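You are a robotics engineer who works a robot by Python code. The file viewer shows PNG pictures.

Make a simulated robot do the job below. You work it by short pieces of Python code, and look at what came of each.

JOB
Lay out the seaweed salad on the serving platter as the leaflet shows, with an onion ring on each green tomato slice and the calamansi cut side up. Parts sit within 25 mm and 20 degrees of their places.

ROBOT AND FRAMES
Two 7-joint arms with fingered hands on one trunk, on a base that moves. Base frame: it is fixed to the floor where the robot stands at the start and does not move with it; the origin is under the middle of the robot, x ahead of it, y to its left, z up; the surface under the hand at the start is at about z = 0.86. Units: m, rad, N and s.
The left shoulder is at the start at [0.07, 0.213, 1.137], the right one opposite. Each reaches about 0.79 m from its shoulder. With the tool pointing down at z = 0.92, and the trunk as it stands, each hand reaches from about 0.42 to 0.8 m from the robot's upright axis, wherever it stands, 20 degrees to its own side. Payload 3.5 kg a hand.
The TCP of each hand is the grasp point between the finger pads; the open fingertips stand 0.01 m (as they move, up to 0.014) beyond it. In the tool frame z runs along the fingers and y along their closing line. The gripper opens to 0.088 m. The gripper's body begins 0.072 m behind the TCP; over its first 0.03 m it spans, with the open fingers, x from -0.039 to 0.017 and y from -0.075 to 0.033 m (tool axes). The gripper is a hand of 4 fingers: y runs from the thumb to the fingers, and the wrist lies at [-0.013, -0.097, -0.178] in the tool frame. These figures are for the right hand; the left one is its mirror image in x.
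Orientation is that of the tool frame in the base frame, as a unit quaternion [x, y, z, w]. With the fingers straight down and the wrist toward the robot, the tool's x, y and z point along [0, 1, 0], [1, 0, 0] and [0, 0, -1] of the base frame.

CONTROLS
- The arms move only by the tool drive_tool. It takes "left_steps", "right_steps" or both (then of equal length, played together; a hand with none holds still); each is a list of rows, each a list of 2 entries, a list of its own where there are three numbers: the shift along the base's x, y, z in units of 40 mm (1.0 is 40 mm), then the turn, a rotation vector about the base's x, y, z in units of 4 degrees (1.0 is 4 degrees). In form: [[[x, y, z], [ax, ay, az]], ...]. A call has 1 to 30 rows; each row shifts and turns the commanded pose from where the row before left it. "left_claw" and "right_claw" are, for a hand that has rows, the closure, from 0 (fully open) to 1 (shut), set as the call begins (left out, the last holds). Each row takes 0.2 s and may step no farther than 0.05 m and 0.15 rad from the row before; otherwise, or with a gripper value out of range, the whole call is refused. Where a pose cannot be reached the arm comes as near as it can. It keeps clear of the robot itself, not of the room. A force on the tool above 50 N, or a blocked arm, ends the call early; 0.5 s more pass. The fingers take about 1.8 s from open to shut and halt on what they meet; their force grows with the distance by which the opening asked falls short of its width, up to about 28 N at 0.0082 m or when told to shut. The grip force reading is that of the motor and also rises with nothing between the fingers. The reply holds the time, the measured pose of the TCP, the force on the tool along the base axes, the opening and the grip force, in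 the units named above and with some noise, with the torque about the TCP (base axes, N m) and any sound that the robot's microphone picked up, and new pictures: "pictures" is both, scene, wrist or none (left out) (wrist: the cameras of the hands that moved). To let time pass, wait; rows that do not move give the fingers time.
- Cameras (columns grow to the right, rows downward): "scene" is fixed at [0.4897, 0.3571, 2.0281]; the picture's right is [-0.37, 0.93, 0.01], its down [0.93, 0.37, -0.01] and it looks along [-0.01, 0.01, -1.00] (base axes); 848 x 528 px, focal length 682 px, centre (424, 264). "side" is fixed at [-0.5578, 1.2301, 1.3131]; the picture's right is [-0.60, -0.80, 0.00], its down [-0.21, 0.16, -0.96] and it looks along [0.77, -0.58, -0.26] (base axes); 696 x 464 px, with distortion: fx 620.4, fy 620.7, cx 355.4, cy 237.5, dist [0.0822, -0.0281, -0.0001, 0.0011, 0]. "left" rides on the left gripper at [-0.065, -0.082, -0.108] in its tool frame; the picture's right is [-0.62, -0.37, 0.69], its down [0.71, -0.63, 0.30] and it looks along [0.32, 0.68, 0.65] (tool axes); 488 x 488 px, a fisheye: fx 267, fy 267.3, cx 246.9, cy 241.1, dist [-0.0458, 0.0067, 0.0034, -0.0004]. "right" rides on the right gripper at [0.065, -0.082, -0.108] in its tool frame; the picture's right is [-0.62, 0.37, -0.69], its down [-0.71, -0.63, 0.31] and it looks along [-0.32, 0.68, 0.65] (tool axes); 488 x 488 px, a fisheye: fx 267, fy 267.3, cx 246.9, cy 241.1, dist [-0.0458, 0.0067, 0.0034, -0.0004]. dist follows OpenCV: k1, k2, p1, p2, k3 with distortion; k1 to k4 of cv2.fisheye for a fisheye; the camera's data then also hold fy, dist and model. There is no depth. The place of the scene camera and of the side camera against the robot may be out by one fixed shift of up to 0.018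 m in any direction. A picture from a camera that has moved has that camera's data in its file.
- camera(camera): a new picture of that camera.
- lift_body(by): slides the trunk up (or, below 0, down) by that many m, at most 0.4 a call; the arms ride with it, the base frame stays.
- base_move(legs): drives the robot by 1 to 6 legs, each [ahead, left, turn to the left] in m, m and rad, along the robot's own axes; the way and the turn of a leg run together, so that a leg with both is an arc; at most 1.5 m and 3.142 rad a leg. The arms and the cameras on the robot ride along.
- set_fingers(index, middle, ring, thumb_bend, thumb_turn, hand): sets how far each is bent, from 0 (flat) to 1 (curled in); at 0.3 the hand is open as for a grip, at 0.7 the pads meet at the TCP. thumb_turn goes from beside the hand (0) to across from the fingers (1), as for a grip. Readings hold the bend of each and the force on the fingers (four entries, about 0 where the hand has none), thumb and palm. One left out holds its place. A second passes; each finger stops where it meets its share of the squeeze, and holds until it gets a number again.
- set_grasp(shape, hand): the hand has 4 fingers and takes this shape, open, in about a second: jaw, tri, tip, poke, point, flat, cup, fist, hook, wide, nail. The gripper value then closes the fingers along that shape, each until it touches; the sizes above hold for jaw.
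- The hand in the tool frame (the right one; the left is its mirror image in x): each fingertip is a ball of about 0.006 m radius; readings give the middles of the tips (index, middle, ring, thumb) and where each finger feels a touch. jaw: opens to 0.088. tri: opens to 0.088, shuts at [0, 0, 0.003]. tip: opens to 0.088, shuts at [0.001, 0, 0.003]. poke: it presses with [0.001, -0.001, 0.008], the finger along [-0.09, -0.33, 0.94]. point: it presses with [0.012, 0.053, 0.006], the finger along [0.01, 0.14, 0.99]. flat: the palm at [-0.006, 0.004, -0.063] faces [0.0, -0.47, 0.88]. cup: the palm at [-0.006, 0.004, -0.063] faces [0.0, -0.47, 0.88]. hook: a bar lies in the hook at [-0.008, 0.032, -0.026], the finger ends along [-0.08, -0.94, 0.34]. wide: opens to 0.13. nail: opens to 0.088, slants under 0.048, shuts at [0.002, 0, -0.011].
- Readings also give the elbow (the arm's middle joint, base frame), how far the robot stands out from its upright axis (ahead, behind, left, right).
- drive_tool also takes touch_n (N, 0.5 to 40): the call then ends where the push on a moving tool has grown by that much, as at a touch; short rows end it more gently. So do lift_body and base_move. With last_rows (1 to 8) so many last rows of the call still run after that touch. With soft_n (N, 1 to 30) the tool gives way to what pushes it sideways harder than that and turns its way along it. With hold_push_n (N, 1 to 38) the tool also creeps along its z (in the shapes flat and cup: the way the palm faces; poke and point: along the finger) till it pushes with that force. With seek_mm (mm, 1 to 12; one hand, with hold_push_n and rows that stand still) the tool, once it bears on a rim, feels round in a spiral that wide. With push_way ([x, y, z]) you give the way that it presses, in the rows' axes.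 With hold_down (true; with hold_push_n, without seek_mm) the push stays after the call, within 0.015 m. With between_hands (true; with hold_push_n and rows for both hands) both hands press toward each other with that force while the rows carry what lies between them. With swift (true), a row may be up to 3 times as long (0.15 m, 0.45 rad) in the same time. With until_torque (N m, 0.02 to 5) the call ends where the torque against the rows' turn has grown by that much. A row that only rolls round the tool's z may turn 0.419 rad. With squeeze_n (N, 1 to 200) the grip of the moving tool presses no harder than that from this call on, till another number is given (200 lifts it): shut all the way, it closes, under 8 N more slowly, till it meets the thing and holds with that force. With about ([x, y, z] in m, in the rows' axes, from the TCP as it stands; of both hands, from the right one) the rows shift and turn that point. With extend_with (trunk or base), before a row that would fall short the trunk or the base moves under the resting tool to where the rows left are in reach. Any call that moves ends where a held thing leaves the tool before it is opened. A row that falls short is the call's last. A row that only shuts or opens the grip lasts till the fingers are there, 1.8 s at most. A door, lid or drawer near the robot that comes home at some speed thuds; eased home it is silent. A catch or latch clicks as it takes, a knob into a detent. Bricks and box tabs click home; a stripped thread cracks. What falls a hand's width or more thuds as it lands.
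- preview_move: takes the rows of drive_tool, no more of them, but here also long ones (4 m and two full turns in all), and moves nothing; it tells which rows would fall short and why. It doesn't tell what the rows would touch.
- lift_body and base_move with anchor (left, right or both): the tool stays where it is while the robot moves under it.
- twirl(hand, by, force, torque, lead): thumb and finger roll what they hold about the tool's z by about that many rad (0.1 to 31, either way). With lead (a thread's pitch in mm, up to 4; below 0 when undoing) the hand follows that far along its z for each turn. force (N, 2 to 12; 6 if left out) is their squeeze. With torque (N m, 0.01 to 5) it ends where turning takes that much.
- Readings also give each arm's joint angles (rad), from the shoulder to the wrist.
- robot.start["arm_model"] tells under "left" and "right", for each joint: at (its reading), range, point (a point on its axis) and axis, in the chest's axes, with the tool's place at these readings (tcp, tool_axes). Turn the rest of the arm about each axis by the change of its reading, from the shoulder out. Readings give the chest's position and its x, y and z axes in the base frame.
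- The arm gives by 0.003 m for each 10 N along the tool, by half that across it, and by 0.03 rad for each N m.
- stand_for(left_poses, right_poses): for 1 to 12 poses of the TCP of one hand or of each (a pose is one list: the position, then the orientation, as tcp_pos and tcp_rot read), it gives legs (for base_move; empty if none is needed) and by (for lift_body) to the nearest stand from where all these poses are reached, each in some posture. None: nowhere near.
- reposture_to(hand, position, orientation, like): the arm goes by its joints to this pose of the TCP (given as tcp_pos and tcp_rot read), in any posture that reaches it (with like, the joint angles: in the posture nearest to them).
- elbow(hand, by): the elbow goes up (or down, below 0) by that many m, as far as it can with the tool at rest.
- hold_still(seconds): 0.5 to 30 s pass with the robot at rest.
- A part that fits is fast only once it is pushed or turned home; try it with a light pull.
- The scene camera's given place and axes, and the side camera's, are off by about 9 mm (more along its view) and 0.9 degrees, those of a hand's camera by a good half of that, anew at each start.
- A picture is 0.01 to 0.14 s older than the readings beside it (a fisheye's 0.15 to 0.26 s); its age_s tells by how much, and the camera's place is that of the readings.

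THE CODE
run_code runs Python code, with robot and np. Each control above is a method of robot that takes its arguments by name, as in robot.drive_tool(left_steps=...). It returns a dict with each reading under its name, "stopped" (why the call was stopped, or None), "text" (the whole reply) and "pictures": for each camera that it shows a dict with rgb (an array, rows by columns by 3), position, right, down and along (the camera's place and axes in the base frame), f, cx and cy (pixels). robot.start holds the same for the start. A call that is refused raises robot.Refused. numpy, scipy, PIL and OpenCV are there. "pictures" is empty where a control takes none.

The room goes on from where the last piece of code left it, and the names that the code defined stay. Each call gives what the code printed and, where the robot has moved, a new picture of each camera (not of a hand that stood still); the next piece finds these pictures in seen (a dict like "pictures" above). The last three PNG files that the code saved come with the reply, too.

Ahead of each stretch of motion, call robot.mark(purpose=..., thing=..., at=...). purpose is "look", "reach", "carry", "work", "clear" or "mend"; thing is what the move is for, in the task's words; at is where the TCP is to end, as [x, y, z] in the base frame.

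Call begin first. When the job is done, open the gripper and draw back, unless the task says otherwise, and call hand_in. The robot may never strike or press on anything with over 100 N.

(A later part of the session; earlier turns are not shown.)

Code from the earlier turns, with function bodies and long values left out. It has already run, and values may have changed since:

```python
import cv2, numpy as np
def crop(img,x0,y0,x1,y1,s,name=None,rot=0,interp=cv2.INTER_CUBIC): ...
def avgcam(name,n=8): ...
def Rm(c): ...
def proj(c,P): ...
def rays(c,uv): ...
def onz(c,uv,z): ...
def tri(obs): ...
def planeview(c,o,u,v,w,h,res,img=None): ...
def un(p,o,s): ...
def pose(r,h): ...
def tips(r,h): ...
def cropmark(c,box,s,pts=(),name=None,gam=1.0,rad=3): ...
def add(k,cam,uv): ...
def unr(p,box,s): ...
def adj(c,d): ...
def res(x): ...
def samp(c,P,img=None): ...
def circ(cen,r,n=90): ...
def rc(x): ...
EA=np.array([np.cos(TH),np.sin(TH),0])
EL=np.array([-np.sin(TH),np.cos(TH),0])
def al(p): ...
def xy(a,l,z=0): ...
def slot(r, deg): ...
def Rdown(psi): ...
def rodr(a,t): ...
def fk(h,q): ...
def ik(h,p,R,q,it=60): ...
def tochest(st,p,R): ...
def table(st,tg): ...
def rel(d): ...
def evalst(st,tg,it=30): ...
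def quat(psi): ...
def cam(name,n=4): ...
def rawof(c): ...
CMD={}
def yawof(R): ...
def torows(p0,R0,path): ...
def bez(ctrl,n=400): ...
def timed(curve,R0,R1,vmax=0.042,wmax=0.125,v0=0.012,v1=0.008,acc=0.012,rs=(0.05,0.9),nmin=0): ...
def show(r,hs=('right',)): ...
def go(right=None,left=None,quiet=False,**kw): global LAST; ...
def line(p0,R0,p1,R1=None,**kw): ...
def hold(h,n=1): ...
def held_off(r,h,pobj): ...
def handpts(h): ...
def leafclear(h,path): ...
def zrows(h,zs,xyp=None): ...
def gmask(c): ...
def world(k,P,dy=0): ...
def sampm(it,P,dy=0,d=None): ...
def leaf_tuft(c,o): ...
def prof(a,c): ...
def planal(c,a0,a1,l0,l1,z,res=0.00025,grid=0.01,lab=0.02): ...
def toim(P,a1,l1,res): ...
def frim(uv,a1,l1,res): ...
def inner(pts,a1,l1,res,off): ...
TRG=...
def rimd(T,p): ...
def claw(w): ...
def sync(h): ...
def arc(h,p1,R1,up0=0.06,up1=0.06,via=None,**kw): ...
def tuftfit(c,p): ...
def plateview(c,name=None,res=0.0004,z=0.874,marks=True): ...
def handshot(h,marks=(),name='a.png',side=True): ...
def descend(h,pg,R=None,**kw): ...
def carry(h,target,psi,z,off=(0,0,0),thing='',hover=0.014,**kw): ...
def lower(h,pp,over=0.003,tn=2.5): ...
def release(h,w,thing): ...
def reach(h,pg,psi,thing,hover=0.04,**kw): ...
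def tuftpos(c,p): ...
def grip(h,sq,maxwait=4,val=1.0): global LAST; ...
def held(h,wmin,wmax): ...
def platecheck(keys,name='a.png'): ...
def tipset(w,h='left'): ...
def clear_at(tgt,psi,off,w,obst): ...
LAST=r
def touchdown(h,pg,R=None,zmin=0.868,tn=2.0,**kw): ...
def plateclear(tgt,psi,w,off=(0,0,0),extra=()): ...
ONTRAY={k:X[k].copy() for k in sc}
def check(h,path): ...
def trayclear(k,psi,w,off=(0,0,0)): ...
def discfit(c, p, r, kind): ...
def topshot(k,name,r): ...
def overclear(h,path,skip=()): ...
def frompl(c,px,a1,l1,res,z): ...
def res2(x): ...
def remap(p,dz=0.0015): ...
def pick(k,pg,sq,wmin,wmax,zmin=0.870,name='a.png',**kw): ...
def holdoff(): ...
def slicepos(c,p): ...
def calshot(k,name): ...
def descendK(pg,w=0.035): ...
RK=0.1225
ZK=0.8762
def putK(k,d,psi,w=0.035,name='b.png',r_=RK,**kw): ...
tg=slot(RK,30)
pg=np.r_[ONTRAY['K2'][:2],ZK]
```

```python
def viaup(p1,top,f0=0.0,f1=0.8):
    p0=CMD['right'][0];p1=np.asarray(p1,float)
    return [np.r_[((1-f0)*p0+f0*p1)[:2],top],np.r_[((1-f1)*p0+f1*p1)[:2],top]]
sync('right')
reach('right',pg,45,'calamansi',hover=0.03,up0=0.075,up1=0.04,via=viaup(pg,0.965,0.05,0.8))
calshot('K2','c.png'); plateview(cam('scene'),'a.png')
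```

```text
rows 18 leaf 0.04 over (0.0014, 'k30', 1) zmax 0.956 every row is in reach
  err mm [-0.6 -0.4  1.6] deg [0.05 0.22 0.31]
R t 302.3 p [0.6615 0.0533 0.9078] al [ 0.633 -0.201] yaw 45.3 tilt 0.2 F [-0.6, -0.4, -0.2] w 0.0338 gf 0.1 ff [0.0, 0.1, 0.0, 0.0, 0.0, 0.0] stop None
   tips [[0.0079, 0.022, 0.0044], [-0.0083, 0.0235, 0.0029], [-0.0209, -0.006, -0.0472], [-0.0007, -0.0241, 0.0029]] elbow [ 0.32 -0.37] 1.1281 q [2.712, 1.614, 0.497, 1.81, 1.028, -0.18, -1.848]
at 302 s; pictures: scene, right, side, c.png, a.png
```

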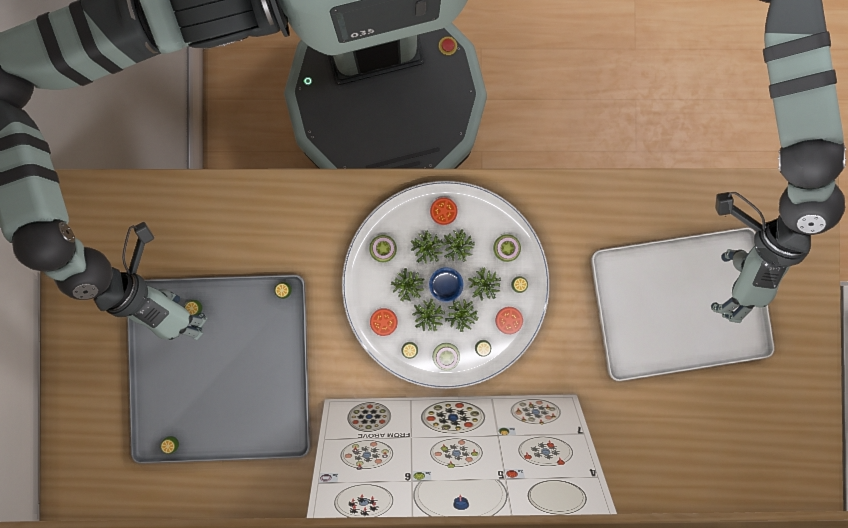

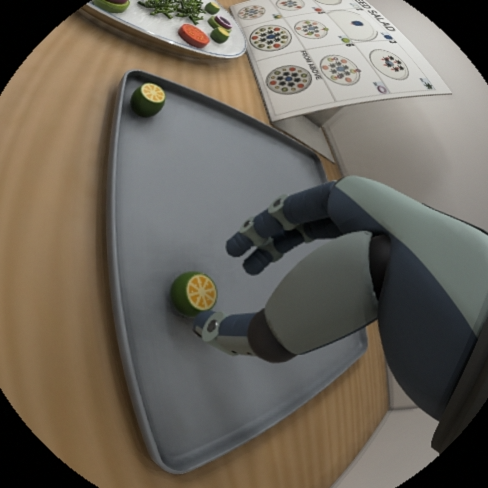

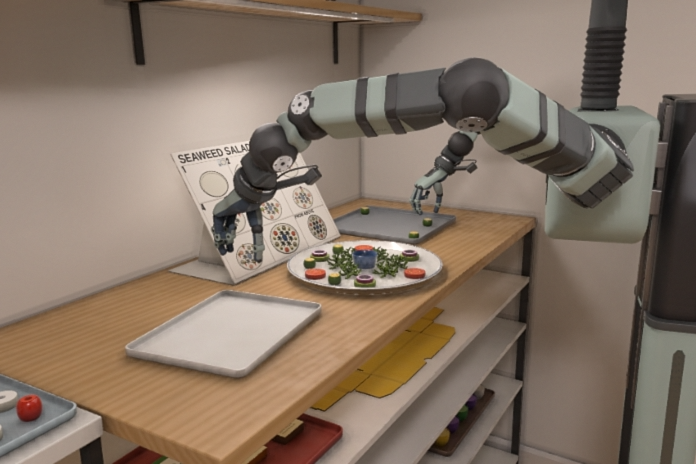

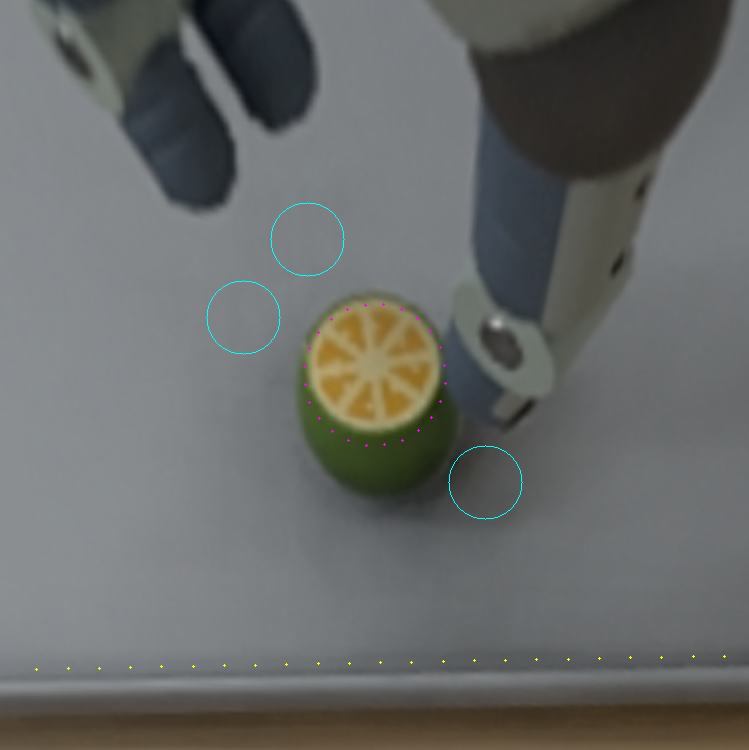

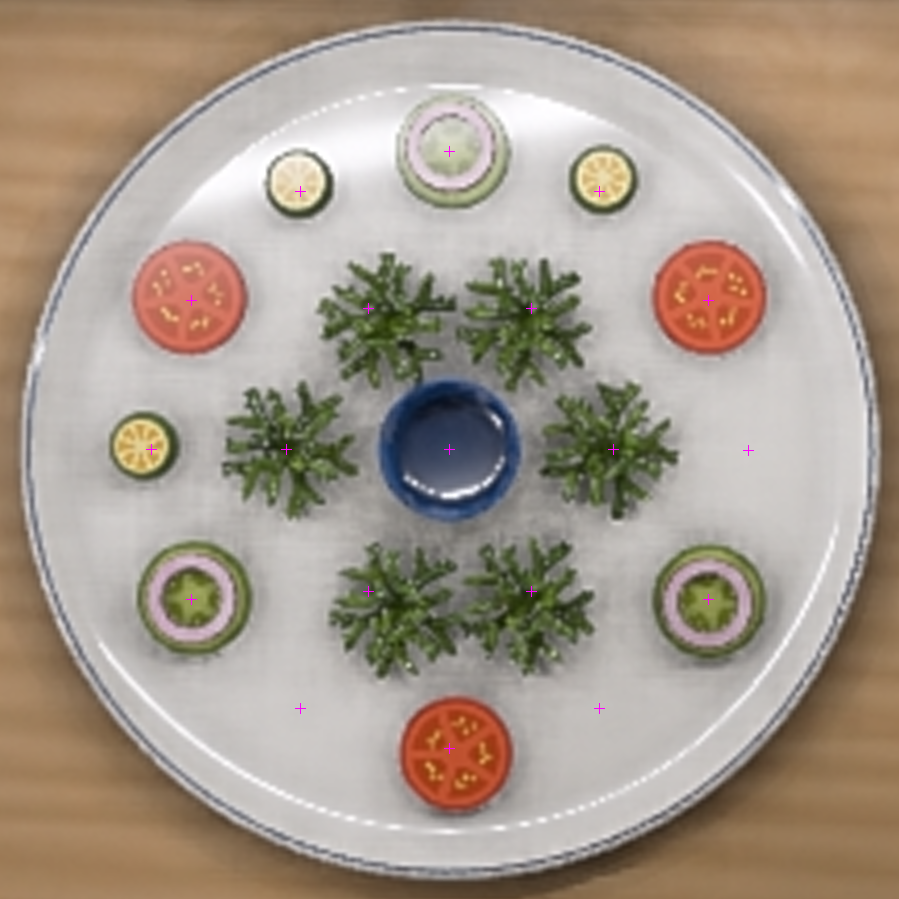

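```python
descendK(pg+0.0013*EA,0.035); grip('right',3); putK('K2',150,40,up1=0.075)
print([trayclear('K1',ps,0.034) for ps in (30,40,50,60,65,70,80,90,100,110,120,135)])
print([plateclear(slot(RK,210),ps,0.035) for ps in (60,70,80,90,100,110,120)])
```

```text
down [0.6644 0.0557 0.8754] err [ 1.1  1.5 -0.8] F [0.1, 0.2, 0.1] ff [0.1, 0.0, 0.1, 0.0, 0.0, 0.1] w 0.0338 None
R t 304.8 p [0.6643 0.0558 0.8755] al [ 0.636 -0.199] yaw 45.3 tilt 0.3 F [-0.3, -0.3, 0.4] w 0.0218 gf 2.9 ff [2.3, 0.4, 0.1, 0.0, 2.8, 0.1] stop None
   tips [[0.007, 0.0163, 0.0041], [-0.0066, 0.0157, 0.0026], [-0.0209, -0.006, -0.0472], [0.0007, -0.0196, 0.0037]] elbow [ 0.32 -0.37] 1.1298 q [2.642, 1.588, 0.414, 1.792, 0.874, -0.175, -1.861]
   waits 0 touch [[0.007, 0.0118, 0.0025], [-0.0048, 0.0108, 0.0017], None, [0.0008, -0.0146, 0.0024]]
(40, 10.0, 'g120', 132)
rows 19 leaf 0.169 over (0.0104, 's150', 16) zmax 0.959 every row is in reach
  err mm [-1.4 -0.2 -1. ] deg [ 0.11 -0.5  -0.33]
R t 309.8 p [0.3509 0.4433 0.8919] al [0.492 0.278] yaw 39.7 tilt 0.5 F [-0.2, 0.5, -0.8] w 0.0206 gf 3.2 ff [2.7, 0.6, 0.0, 0.1, 3.4, 0.0] stop None
   tips [[0.007, 0.0163, 0.0041], [-0.0066, 0.0157, 0.0026], [-0.0211, -0.0049, -0.0506], [0.0007, -0.0196, 0.0037]] elbow [0.46 0.03] 1.282 q [2.145, -0.122, 1.016, 2.009, 0.829, 0.372, 0.059]
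   touch [[0.0069, 0.0116, 0.0034], [-0.0046, 0.0104, 0.0027], None, [0.0011, -0.0144, 0.0023]]
lowered [0.3528 0.4434 0.8789] dxy [ 0.5 -0.1  0. ] F [0.2, 0.0, -0.3] ff [2.4, 0.8, 0.0, 0.0, 3.2, 0.0] w 0.0205 stopped in row 5 (ri
released w 0.0331 ff [0.0, 0.0, 0.0, 0.1, 0.0, 0.0] [0.3528 0.4434 0.879 ]
[(30, -5.0, 'rim'), (40, -2.8, 'rim'), (50, 0.0, 'rim'), (60, 2.5, 'rim'), (65, 2.1, 'rim'), (70, 1.9, 'rim'), (80, 1.9, 'rim'), (90, 2.7, 'rim'), (100, 2.0, 'rim'), (110, 1.1, 'rim'), (120, -2.1, 'rim'), (135, -5.8, 'rim')]
[(60, -3.4, 's210', 143), (70, -1.7, 's210', 141), (80, 1.1, 's210', 139), (90, 4.7, 's210', 136), (100, 8.1, 'r180', 132), (110, 8.0, 'r180', 129), (120, 7.2, 'r180', 132)]
at 313 s; pictures: scene, right, side, b.png
```

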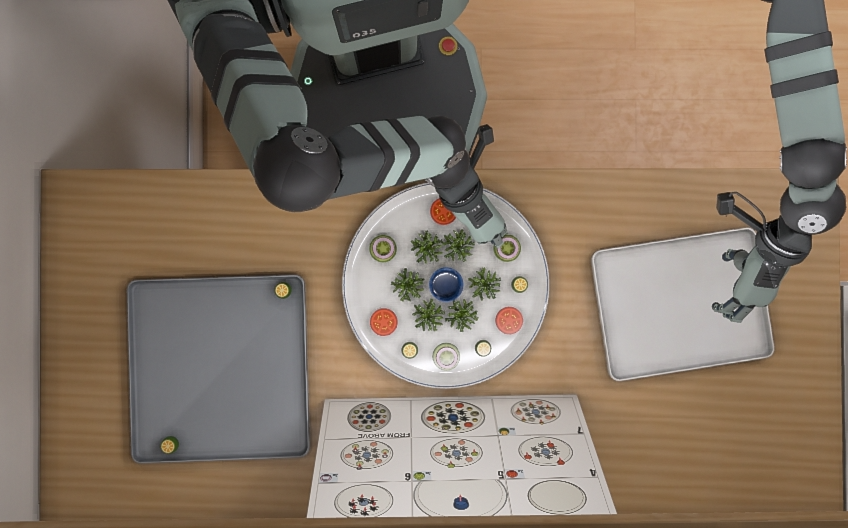

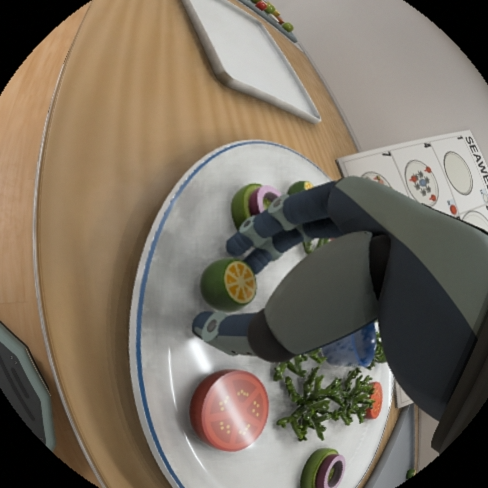

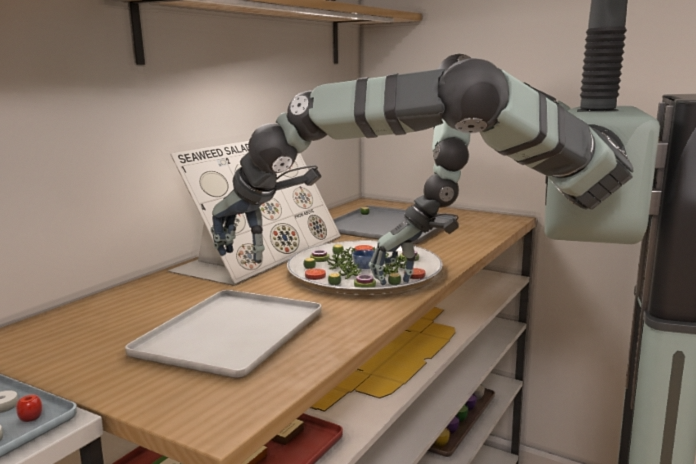

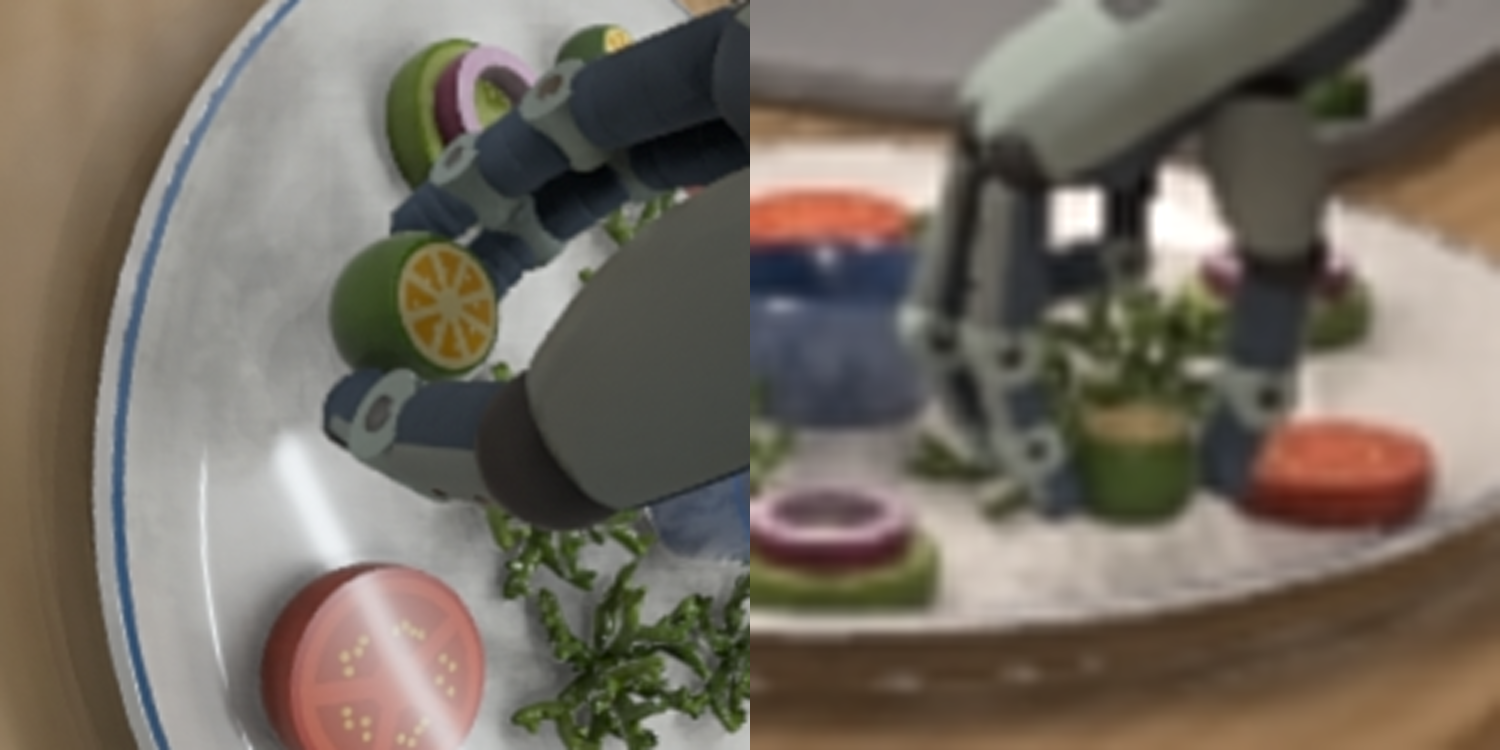

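```python
pg=np.r_[ONTRAY['K1'][:2],ZK];sync('right')
print(al(pg),al(slot(RK,210)))
def prev(h,segs):
    rows=[];p,R=CMD[h]
    from scipy.spatial.transform import Rotation as Ro
    for q,S in segs:
        rows.append([((np.asarray(q)-p)/0.04).tolist(),(np.degrees(Ro.from_matrix(S@R.T).as_rotvec())/4).tolist()]);p,R=np.asarray(q),S
    return robot.preview_move(**{h+'_steps':rows})['text']
tg=slot(RK,210)
p0=CMD['right'][0]
for ps in (62,70,90):
  for pp_ in (95,100,110):
    t=prev('right',[(p0+[0,0,0.07],CMD['right'][1]),(pg+[0,0,0.07],Rdown(rel(ps))),(pg,Rdown(rel(ps))),(pg+[0,0,0.07],Rdown(rel(ps))),(np.r_[tg[:2],0.95],Rdown(rel(pp_))),(np.r_[tg[:2],0.879],Rdown(rel(pp_)))])
    print(ps,pp_,t[:200].replace('\n',' | '))
print(TRG)
```

```text
[ 0.60554071 -0.05316751] [0.49274046 0.15413868]
62 95 every row is in reach | right fingertips at the last pose, as now bent (base frame): [[0.38, 0.346, 0.874], [0.394, 0.352, 0.875], [0.42, 0.333, 0.925], [0.41, 0.306, 0.875]]
62 100 every row is in reach | right fingertips at the last pose, as now bent (base frame): [[0.379, 0.345, 0.874], [0.392, 0.352, 0.875], [0.419, 0.335, 0.925], [0.412, 0.307, 0.875]]
62 110 every row is in reach | right fingertips at the last pose, as now bent (base frame): [[0.376, 0.341, 0.874], [0.388, 0.35, 0.875], [0.418, 0.338, 0.925], [0.415, 0.31, 0.875]]
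70 95 every row is in reach | right fingertips at the last pose, as now bent (base frame): [[0.38, 0.346, 0.874], [0.394, 0.352, 0.875], [0.42, 0.333, 0.925], [0.41, 0.306, 0.875]]
70 100 every row is in reach | right fingertips at the last pose, as now bent (base frame): [[0.379, 0.345, 0.874], [0.392, 0.352, 0.875], [0.419, 0.335, 0.925], [0.412, 0.307, 0.875]]
70 110 every row is in reach | right fingertips at the last pose, as now bent (base frame): [[0.376, 0.341, 0.874], [0.388, 0.35, 0.875], [0.418, 0.338, 0.925], [0.415, 0.31, 0.875]]
90 95 every row is in reach | right fingertips at the last pose, as now bent (base frame): [[0.38, 0.346, 0.874], [0.394, 0.352, 0.875], [0.42, 0.333, 0.925], [0.41, 0.306, 0.875]]
90 100 every row is in reach | right fingertips at the last pose, as now bent (base frame): [[0.379, 0.345, 0.874], [0.392, 0.352, 0.875], [0.419, 0.335, 0.925], [0.412, 0.307, 0.875]]
90 110 every row is in reach | right fingertips at the last pose, as now bent (base frame): [[0.376, 0.341, 0.874], [0.388, 0.35, 0.875], [0.418, 0.338, 0.925], [0.415, 0.31, 0.875]]
[(array([0.99981346, 0.01931458]), np.float64(0.5832540503931708)), (array([ 0.02134345, -0.9997722 ]), np.float64(0.03423759850562917)), (array([-0.99979087, -0.02045027]), np.float64(-0.8771638305185115)), (array([-0.02098985,  0.99977969]), np.float64(-0.3186260320221682))]
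at 313 s; pictures: scene, side
```

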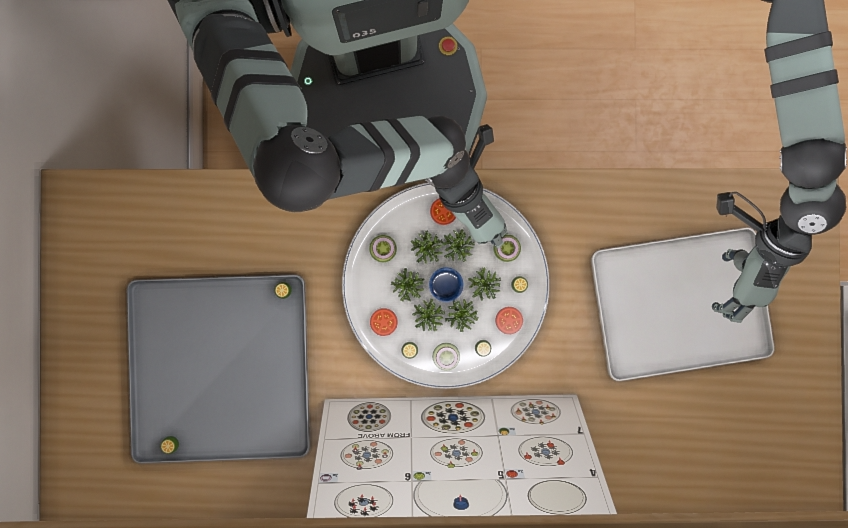

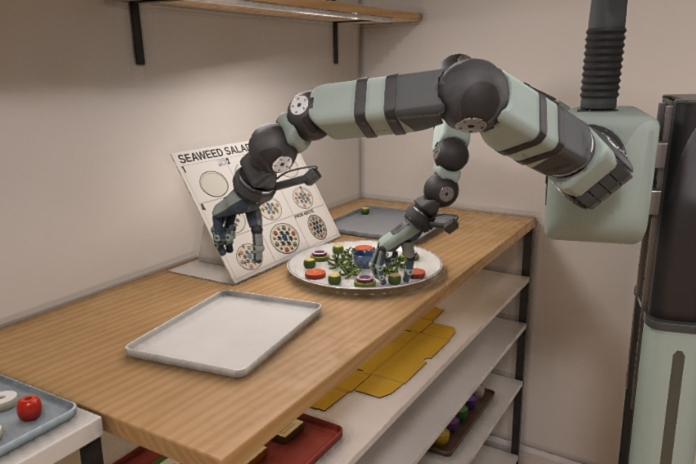

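```python
r=robot.preview_move(right_steps=torows(*CMD['right'],arc('right',pg+[0,0,0.03],Rdown(rel(62)),up0=0.085,up1=0.04,v0=0.008)))
print(r['text']);print([k for k in r])
print([ (k,LAST[k]) for k in LAST if 'chest' in k or 'elbow' in k])
print(robot.start['arm_model']['right'])
```

```text
every row is in reach
right fingertips at the last pose, as now bent (base frame): [[0.576, 0.204, 0.901], [0.591, 0.202, 0.902], [0.602, 0.171, 0.952], [0.579, 0.154, 0.902]]
['stopped', 'text', 'every row is in reach', 'right fingertips at the last pose, as now bent (base frame)', 'pictures']
[('left_elbow', [-0.0031, 0.6197, 1.2622]), ('right_elbow', [0.4173, 0.2065, 1.2743]), ('chest position', [0.0667, 0.1387, 1.139]), ('chest axes', [[0.808, 0.5892, -0.0032], [-0.5892, 0.808, -0.0019], [0.0015, 0.0034, 1.0]])]
{'at': [2.62637, -0.19949, 1.00374, 1.18124, 1.10287, -0.60964, -0.1597], 'range': [[-1.15192, 2.96706], [-0.40143, 2.56563], [-2.56563, 2.56563], [0.03491, 2.51327], [-1.46608, 1.46608], [-2.00713, 2.00713], [-3.00197, 3.00197]], 'point': [[0.0673, -0.147, 0.0001], [0.0673, -0.2145, 0.0], [0.1099, -0.1971, 0.0756], [0.2204, -0.1325, 0.2403], [0.3487, 0.0499, 0.2559], [0.4171, 0.0434, 0.2334], [0.4503, 0.0434, 0.1896]], 'axis': [[0.0, -1.0, -0.0014], [0.8713, 0.0007, -0.4908], [0.481, 0.197, 0.8543], [-0.7872, 0.526, 0.322], [-0.2984, 0.132, -0.9453], [-0.1266, -0.9871, -0.0979], [0.6047, 0.0014, -0.7965]], 'slides': [False, False, False, False, False, False, False], 'tcp': [0.5146, 0.0563, 0.0559], 'tool_axes': [[-0.0001, 1.0, 0.0017], [1.0, 0.0001, 0.0036], [0.0036, 0.0017, -1.0]], 'P': array([[ 6.730e-02, -1.470e-01,  1.000e-04],
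       [ 6.730e-02, -2.145e-01,  0.000e+00],
       [ 1.099e-01, -1.971e-01,  7.560e-02],
       [ 2.204e-01, -1.325e-01,  2.403e-01],
       [ 3.487e-01,  4.990e-02,  2.559e-01],
       [ 4.171e-01,  4.340e-02,  2.334e-01],
       [ 4.503e-01,  4.340e-02,  1.896e-01]]), 'A': array([[ 0.00000000e+00, -9.99999020e-01, -1.39999863e-03],
       [ 8.71278732e-01,  6.99982914e-04, -4.90788020e-01],
       [ 4.81000363e-01,  1.97000149e-01,  8.54300645e-01],
       [-7.87182745e-01,  5.25988470e-01,  3.21992942e-01],
       [-2.98391250e-01,  1.31996129e-01, -9.45272280e-01],
       [-1.26601369e-01, -9.87110671e-01, -9.79010583e-02],
       [ 6.04676932e-01,  1.39994659e-03, -7.96469615e-01]]), 'lo': array([-1.15192, -0.40143, -2.56563,  0.03491, -1.46608, -2.00713,
       -3.00197]), 'hi': array([2.96706, 2.56563, 2.56563, 2.51327, 1.46608, 2.00713, 3.00197]), 'q0': array([ 2.62637, -0.19949,  1.00374,  1.18124,  1.10287, -0.60964,
       -0.1597 ])}
at 313 s; pictures: scene, side
```

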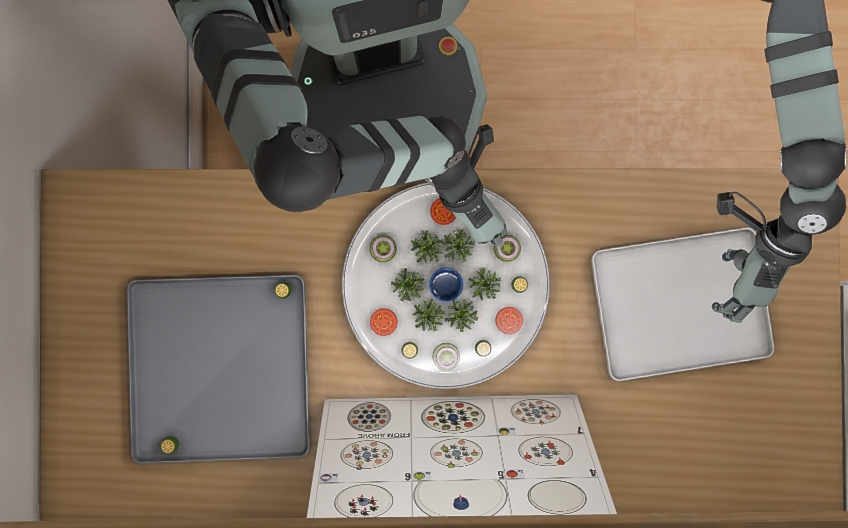

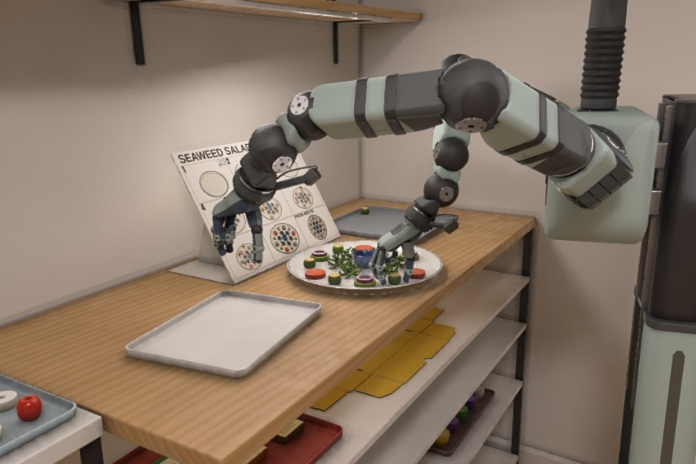

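```python
reach('right',pg,64,'calamansi',hover=0.028,up0=0.075,up1=0.04,via=viaup(pg,0.96,0.05,0.8))
calshot('K1','c.png'); plateview(cam('scene'),'a.png')
```

```text
rows 15 leaf 0.143 over (0.0011, 'k150', 0) zmax 0.952 every row is in reach
  err mm [ 0.3 -0.2  0.2] deg [-0.23  0.12  0.13]
R t 317.0 p [0.581  0.1794 0.9044] al [ 0.606 -0.053] yaw 64.1 tilt 0.3 F [0.3, 0.0, -0.1] w 0.0331 gf 0.1 ff [0.0, 0.0, 0.0, 0.0, 0.0, 0.1] stop None
   tips [[0.0081, 0.0242, 0.0038], [-0.0065, 0.0232, 0.0029], [-0.0215, -0.0063, -0.0466], [0.0001, -0.0251, 0.003]] elbow [ 0.39 -0.33] 1.2117 q [2.419, 1.197, 0.51, 2.051, 0.576, -0.199, -1.613]
at 317 s; pictures: scene, right, side, c.png, a.png
```

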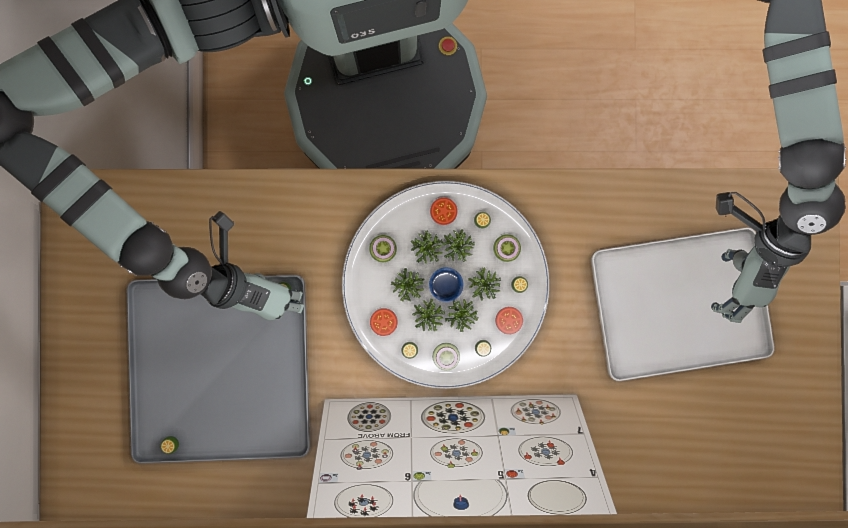

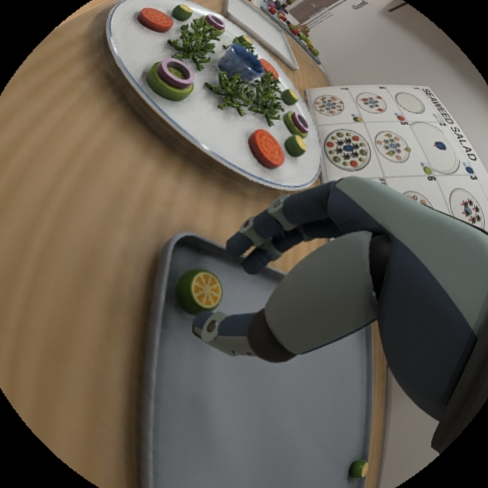

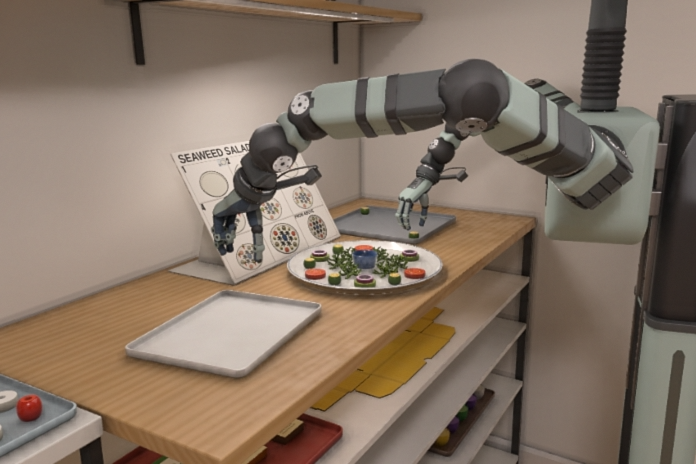

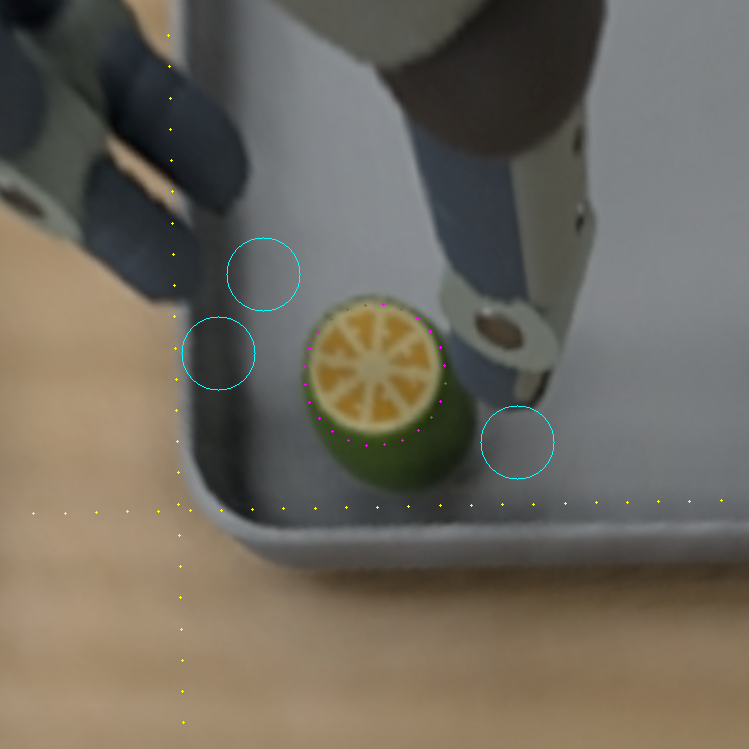

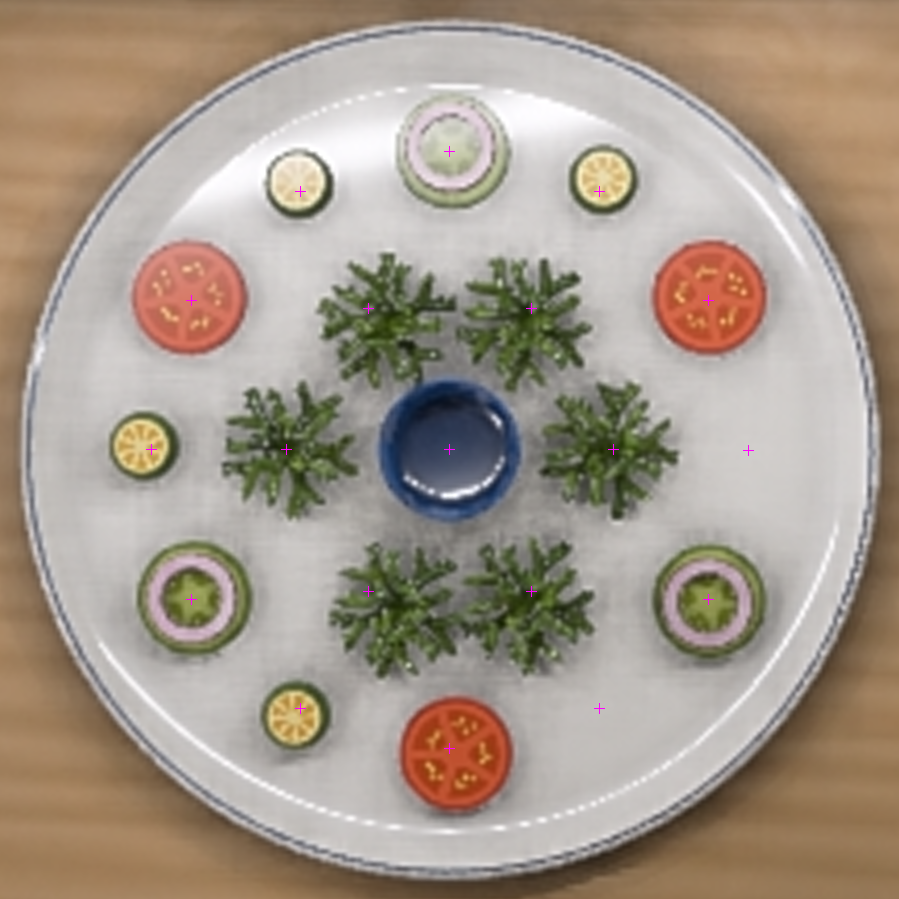

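```python
descendK(pg+0.0009*EA-0.0012*EL+[0,0,0.0006],0.0305); handshot('right',[],'c.png'); grip('right',3)
```

```text
down [0.5823 0.1791 0.8758] err [ 0.3  0.3 -1. ] F [-0.7, -0.5, -0.9] ff [0.0, 0.0, 0.0, 0.1, 0.1, 0.1] w 0.031 None
R t 319.6 p [0.5823 0.1792 0.876 ] al [ 0.607 -0.054] yaw 64.1 tilt 0.3 F [0.6, 0.4, -0.5] w 0.0236 gf 3.2 ff [1.6, 1.0, 0.0, 0.0, 2.6, 0.0] stop None
   tips [[0.0078, 0.0182, 0.0027], [-0.0071, 0.0178, 0.0028], [-0.0214, -0.006, -0.0495], [-0.0003, -0.0174, 0.0028]] elbow [ 0.4  -0.32] 1.2044 q [2.325, 1.182, 0.492, 2.026, 0.489, -0.162, -1.649]
   waits 0 touch [[0.0061, 0.0144, 0.0022], [-0.0037, 0.0125, 0.0016], None, [0.0013, -0.0131, 0.0037]]
at 320 s; pictures: scene, right, side, c.png
```

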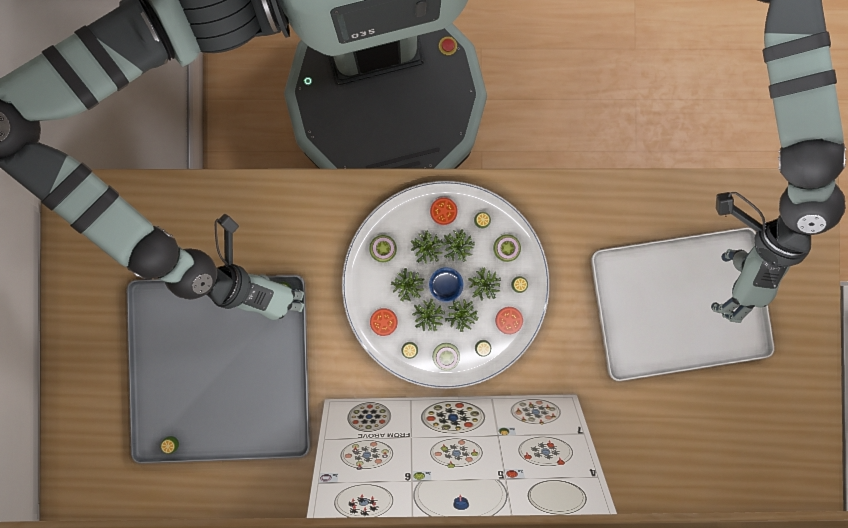

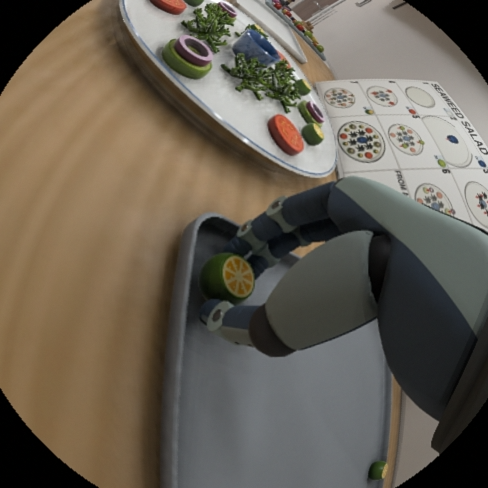

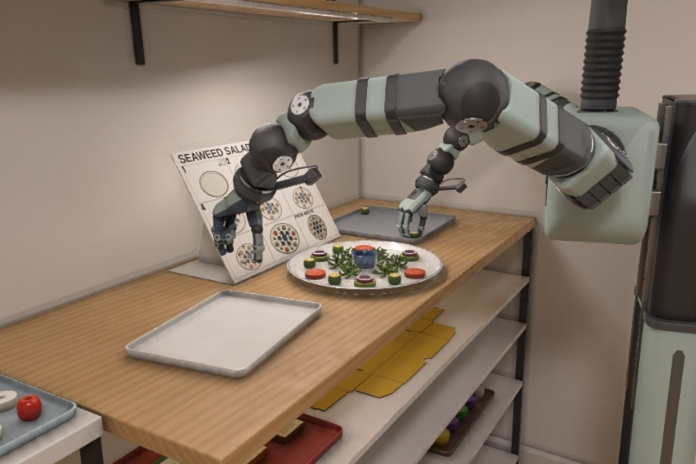

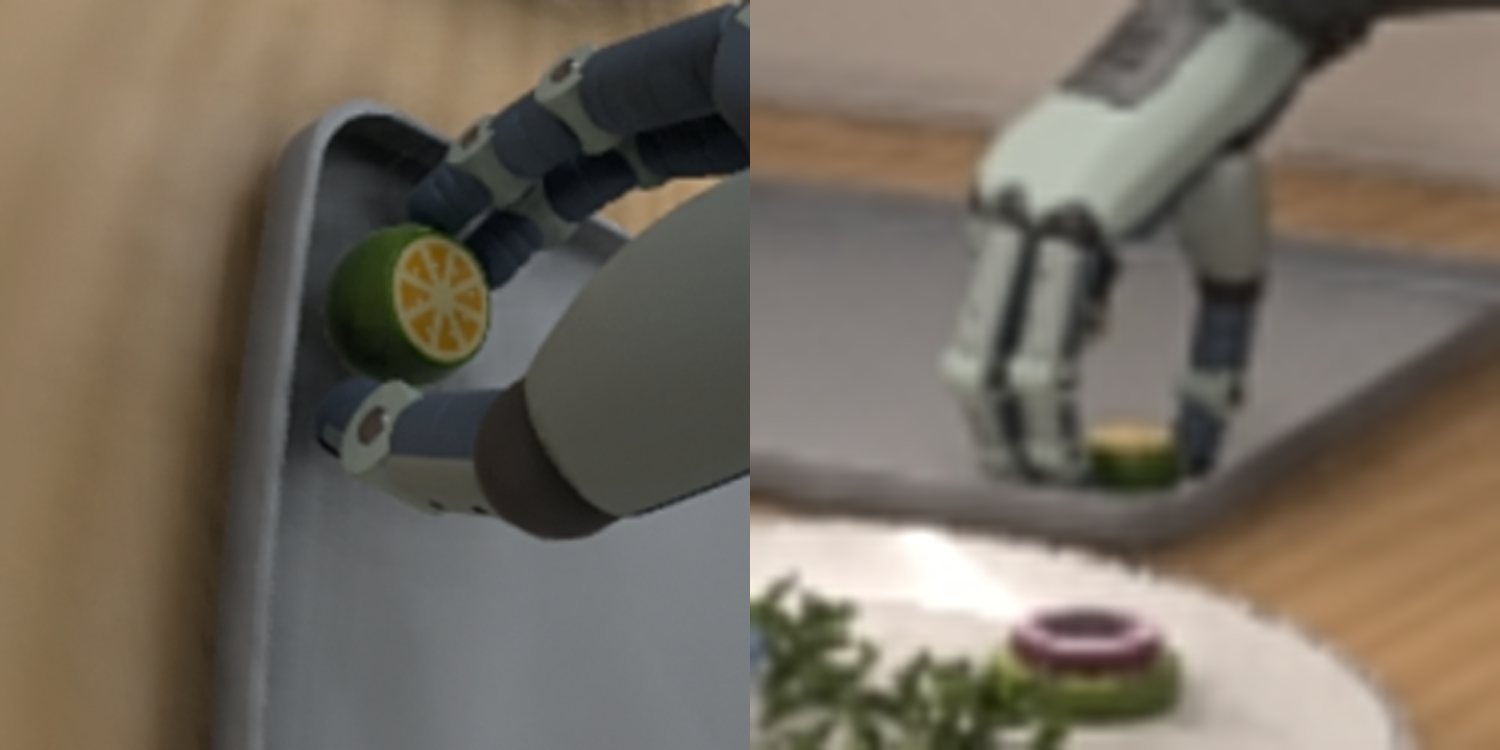

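```python
sync('right');tg=slot(RK,210)
via=viaup(tg,0.95,0.0,0.9)
path=arc('right',np.r_[tg[:2],0.894],Rdown(rel(100)),up0=0.05,up1=0.05,via=via,v0=0.004,acc=0.008)
print([(np.round((al(p)-al(CMD['right'][0]))*1000,1).tolist(),round(p[2],4)) for p,R in path[:6]])
putK('K1',210,100,up0=0.05,up1=0.05,via=via)
print([trayclear('K6',ps,0.032) for ps in (-120,-100,-90,-80,-70,-65,-60,-50,-40,0,50,60,70)])
print([plateclear(slot(RK,270),ps,0.035) for ps in (-40,-30,-20,-10,0,10,20,30)])
```

```text
[([-0.0, 0.0], np.float64(0.8792)), ([-0.2, 0.3], np.float64(0.8889)), ([-1.9, 3.5], np.float64(0.9045)), ([-9.2, 16.8], np.float64(0.9208)), ([-22.0, 40.2], np.float64(0.9319)), ([-37.2, 68.0], np.float64(0.9381))]
(100, 8.1, 'r180', 132)
rows 14 leaf 0.136 over (0.0084, 's210', 11) zmax 0.942 every row is in reach
  err mm [ 0.2  0.6 -1.8] deg [0.08 0.14 0.07]
R t 323.4 p [0.3986 0.3288 0.8916] al [0.493 0.154] yaw 100.1 tilt 0.2 F [-0.6, 1.0, -0.7] w 0.0231 gf 2.9 ff [1.7, 1.0, 0.1, 0.0, 2.8, 0.0] stop None
   tips [[0.0078, 0.0182, 0.0027], [-0.0071, 0.0178, 0.0028], [-0.0209, -0.005, -0.0508], [-0.0003, -0.0174, 0.0028]] elbow [ 0.49 -0.17] 1.2479 q [2.084, 0.581, 0.819, 2.143, 0.319, -0.141, -1.545]
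   touch [[0.0066, 0.0142, 0.002], [-0.0044, 0.0132, 0.0024], None, [0.0011, -0.0129, 0.0029]]
lowered [0.3989 0.3281 0.8782] dxy [ 0.5 -0.1 -1.2] F [-0.1, -0.6, 1.5] ff [1.9, 1.0, 0.0, 0.0, 2.7, 0.0] w 0.0234 no touch
released w 0.0348 ff [0.0, 0.1, 0.0, 0.0, 0.4, 0.0] [0.3972 0.3272 0.8775]
[(-120, 7.9, 'rim'), (-100, 15.1, 'rim'), (-90, 12.8, 'rim'), (-80, 9.0, 'rim'), (-70, 5.6, 'rim'), (-65, 4.0, 'rim'), (-60, 2.6, 'rim'), (-50, 0.1, 'rim'), (-40, -1.8, 'rim'), (0, -2.8, 'rim'), (50, -0.4, 'rim'), (60, 2.0, 'rim'), (70, 4.9, 'rim')]
[(-40, 13.7, 'g240', 144), (-30, 11.8, 'g240', 141), (-20, 11.0, 'g240', 139), (-10, 10.9, 'r300', 135), (0, 10.3, 'r300', 132), (10, 10.8, 'r300', 129), (20, 11.4, 'r300', 132), (30, 10.3, 'r300', 136)]
at 326 s; pictures: scene, right, side, b.png
```

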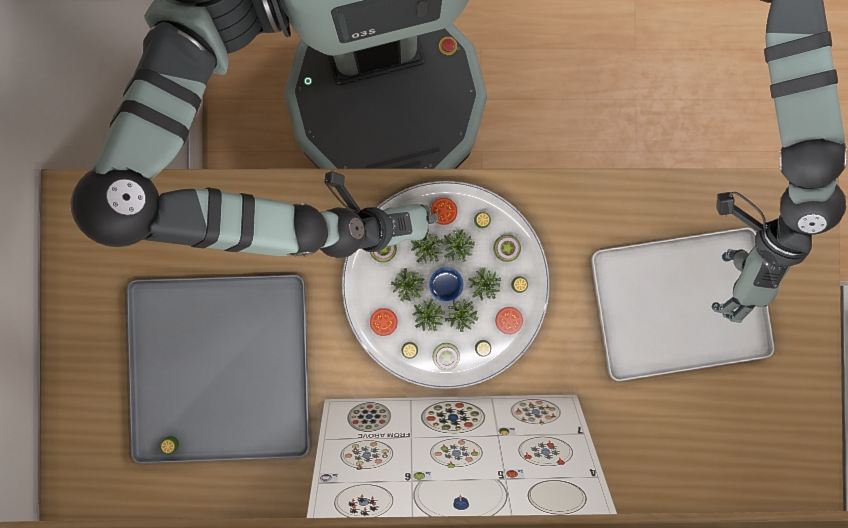

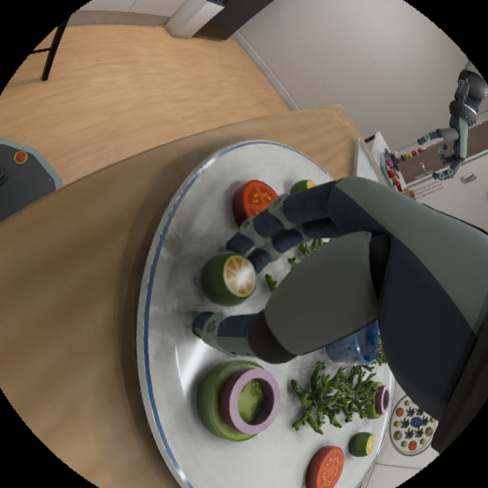

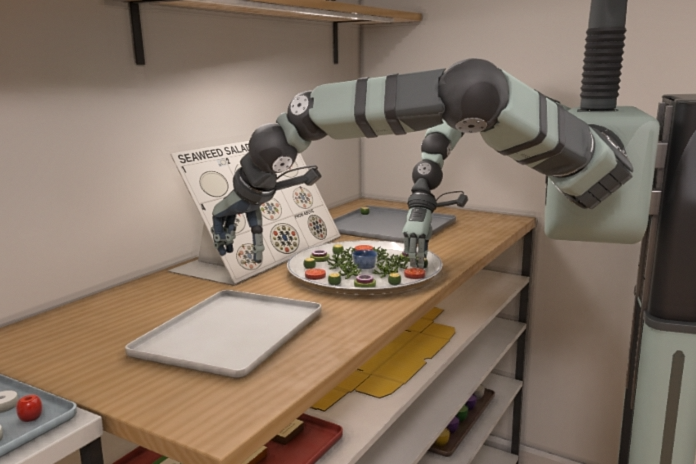

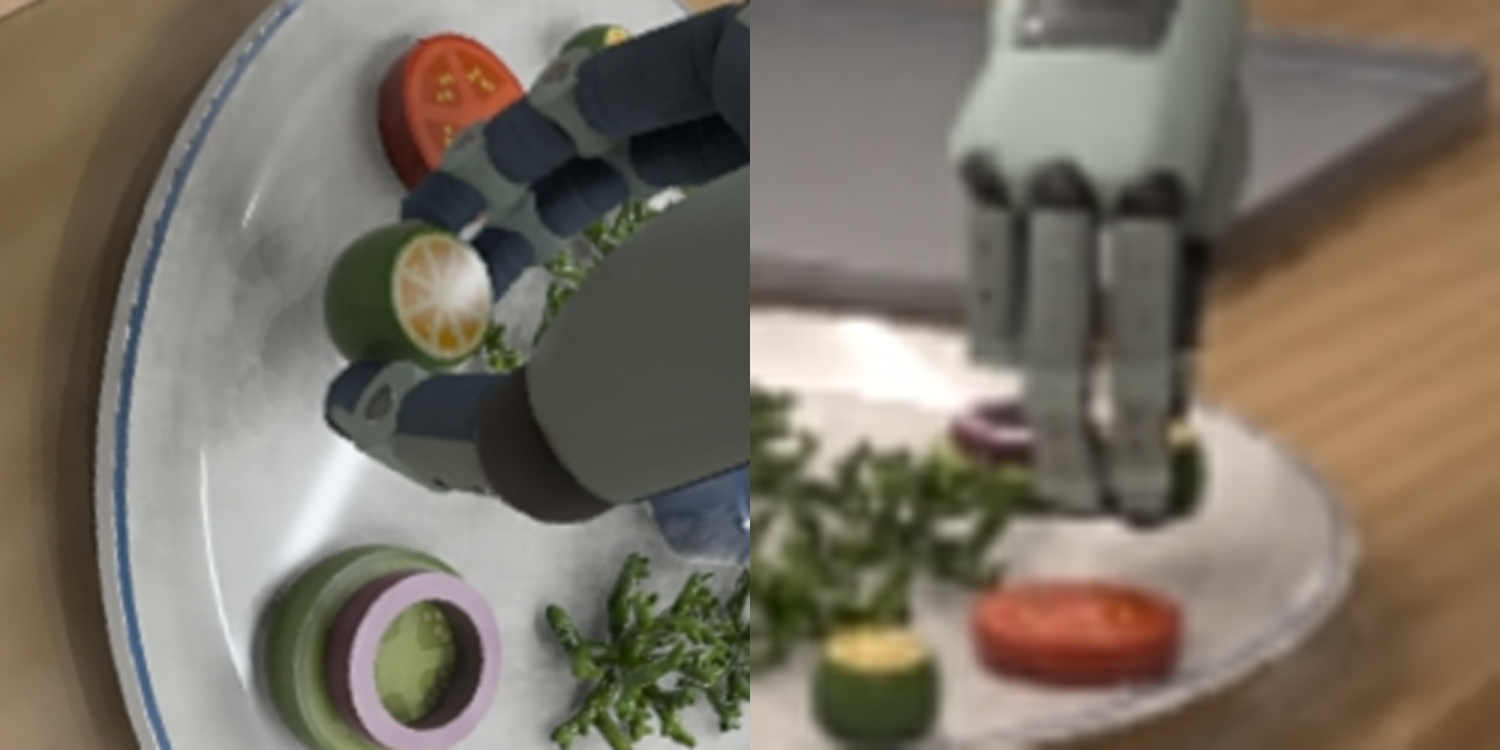

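```python
pg=np.r_[ONTRAY['K6'][:2],ZK];sync('right');print(al(pg))
tg=slot(RK,270);p0=CMD['right'][0]
for ps in (-55,-60,-65,-70,-80,60,65):
    path=arc('right',pg+[0,0,0.028],Rdown(rel(ps)),up0=0.07,up1=0.04,via=viaup(pg,0.96,0.03,0.8),v0=0.007)
    print(ps,len(path),end=' ')
    try:
        t=robot.preview_move(right_steps=torows(*CMD['right'],path+[(pg,Rdown(rel(ps)))]))['text'];print(t[:300].replace('\n',' | '),leafclear('right',path),overclear('right',path))
    except Exception as e: print(e)
```

```text
[ 0.85692098 -0.24029643]
-55 42 the rows must be a list of 1 to 30 entries
-60 43 the rows must be a list of 1 to 30 entries
-65 44 the rows must be a list of 1 to 30 entries
-70 45 the rows must be a list of 1 to 30 entries
-80 48 the rows must be a list of 1 to 30 entries
60 19 right hand would fall short: row 16, 17, 18, 20 (row 16: the arm is stretched; short by 0.019 m and 0.0 rad; no clear posture reaches the last pose from here; it does with the base 0.071 m ahead and -0.071 to the left; with extend_with the robot looks for a place from which the rows are in reach) | ri 0.091 (0.002, 'k210', 1)
65 19 right hand would fall short: row 16, 17, 18, 20 (row 16: the arm is stretched; short by 0.029 m and 0.0 rad; no clear posture reaches the last pose from here; it does with the base 0.2 m ahead and 0.0 to the left; with extend_with the robot looks for a place from which the rows are in reach) | right f 0.091 (0.002, 'k210', 1)
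at 326 s; pictures: scene, side
```

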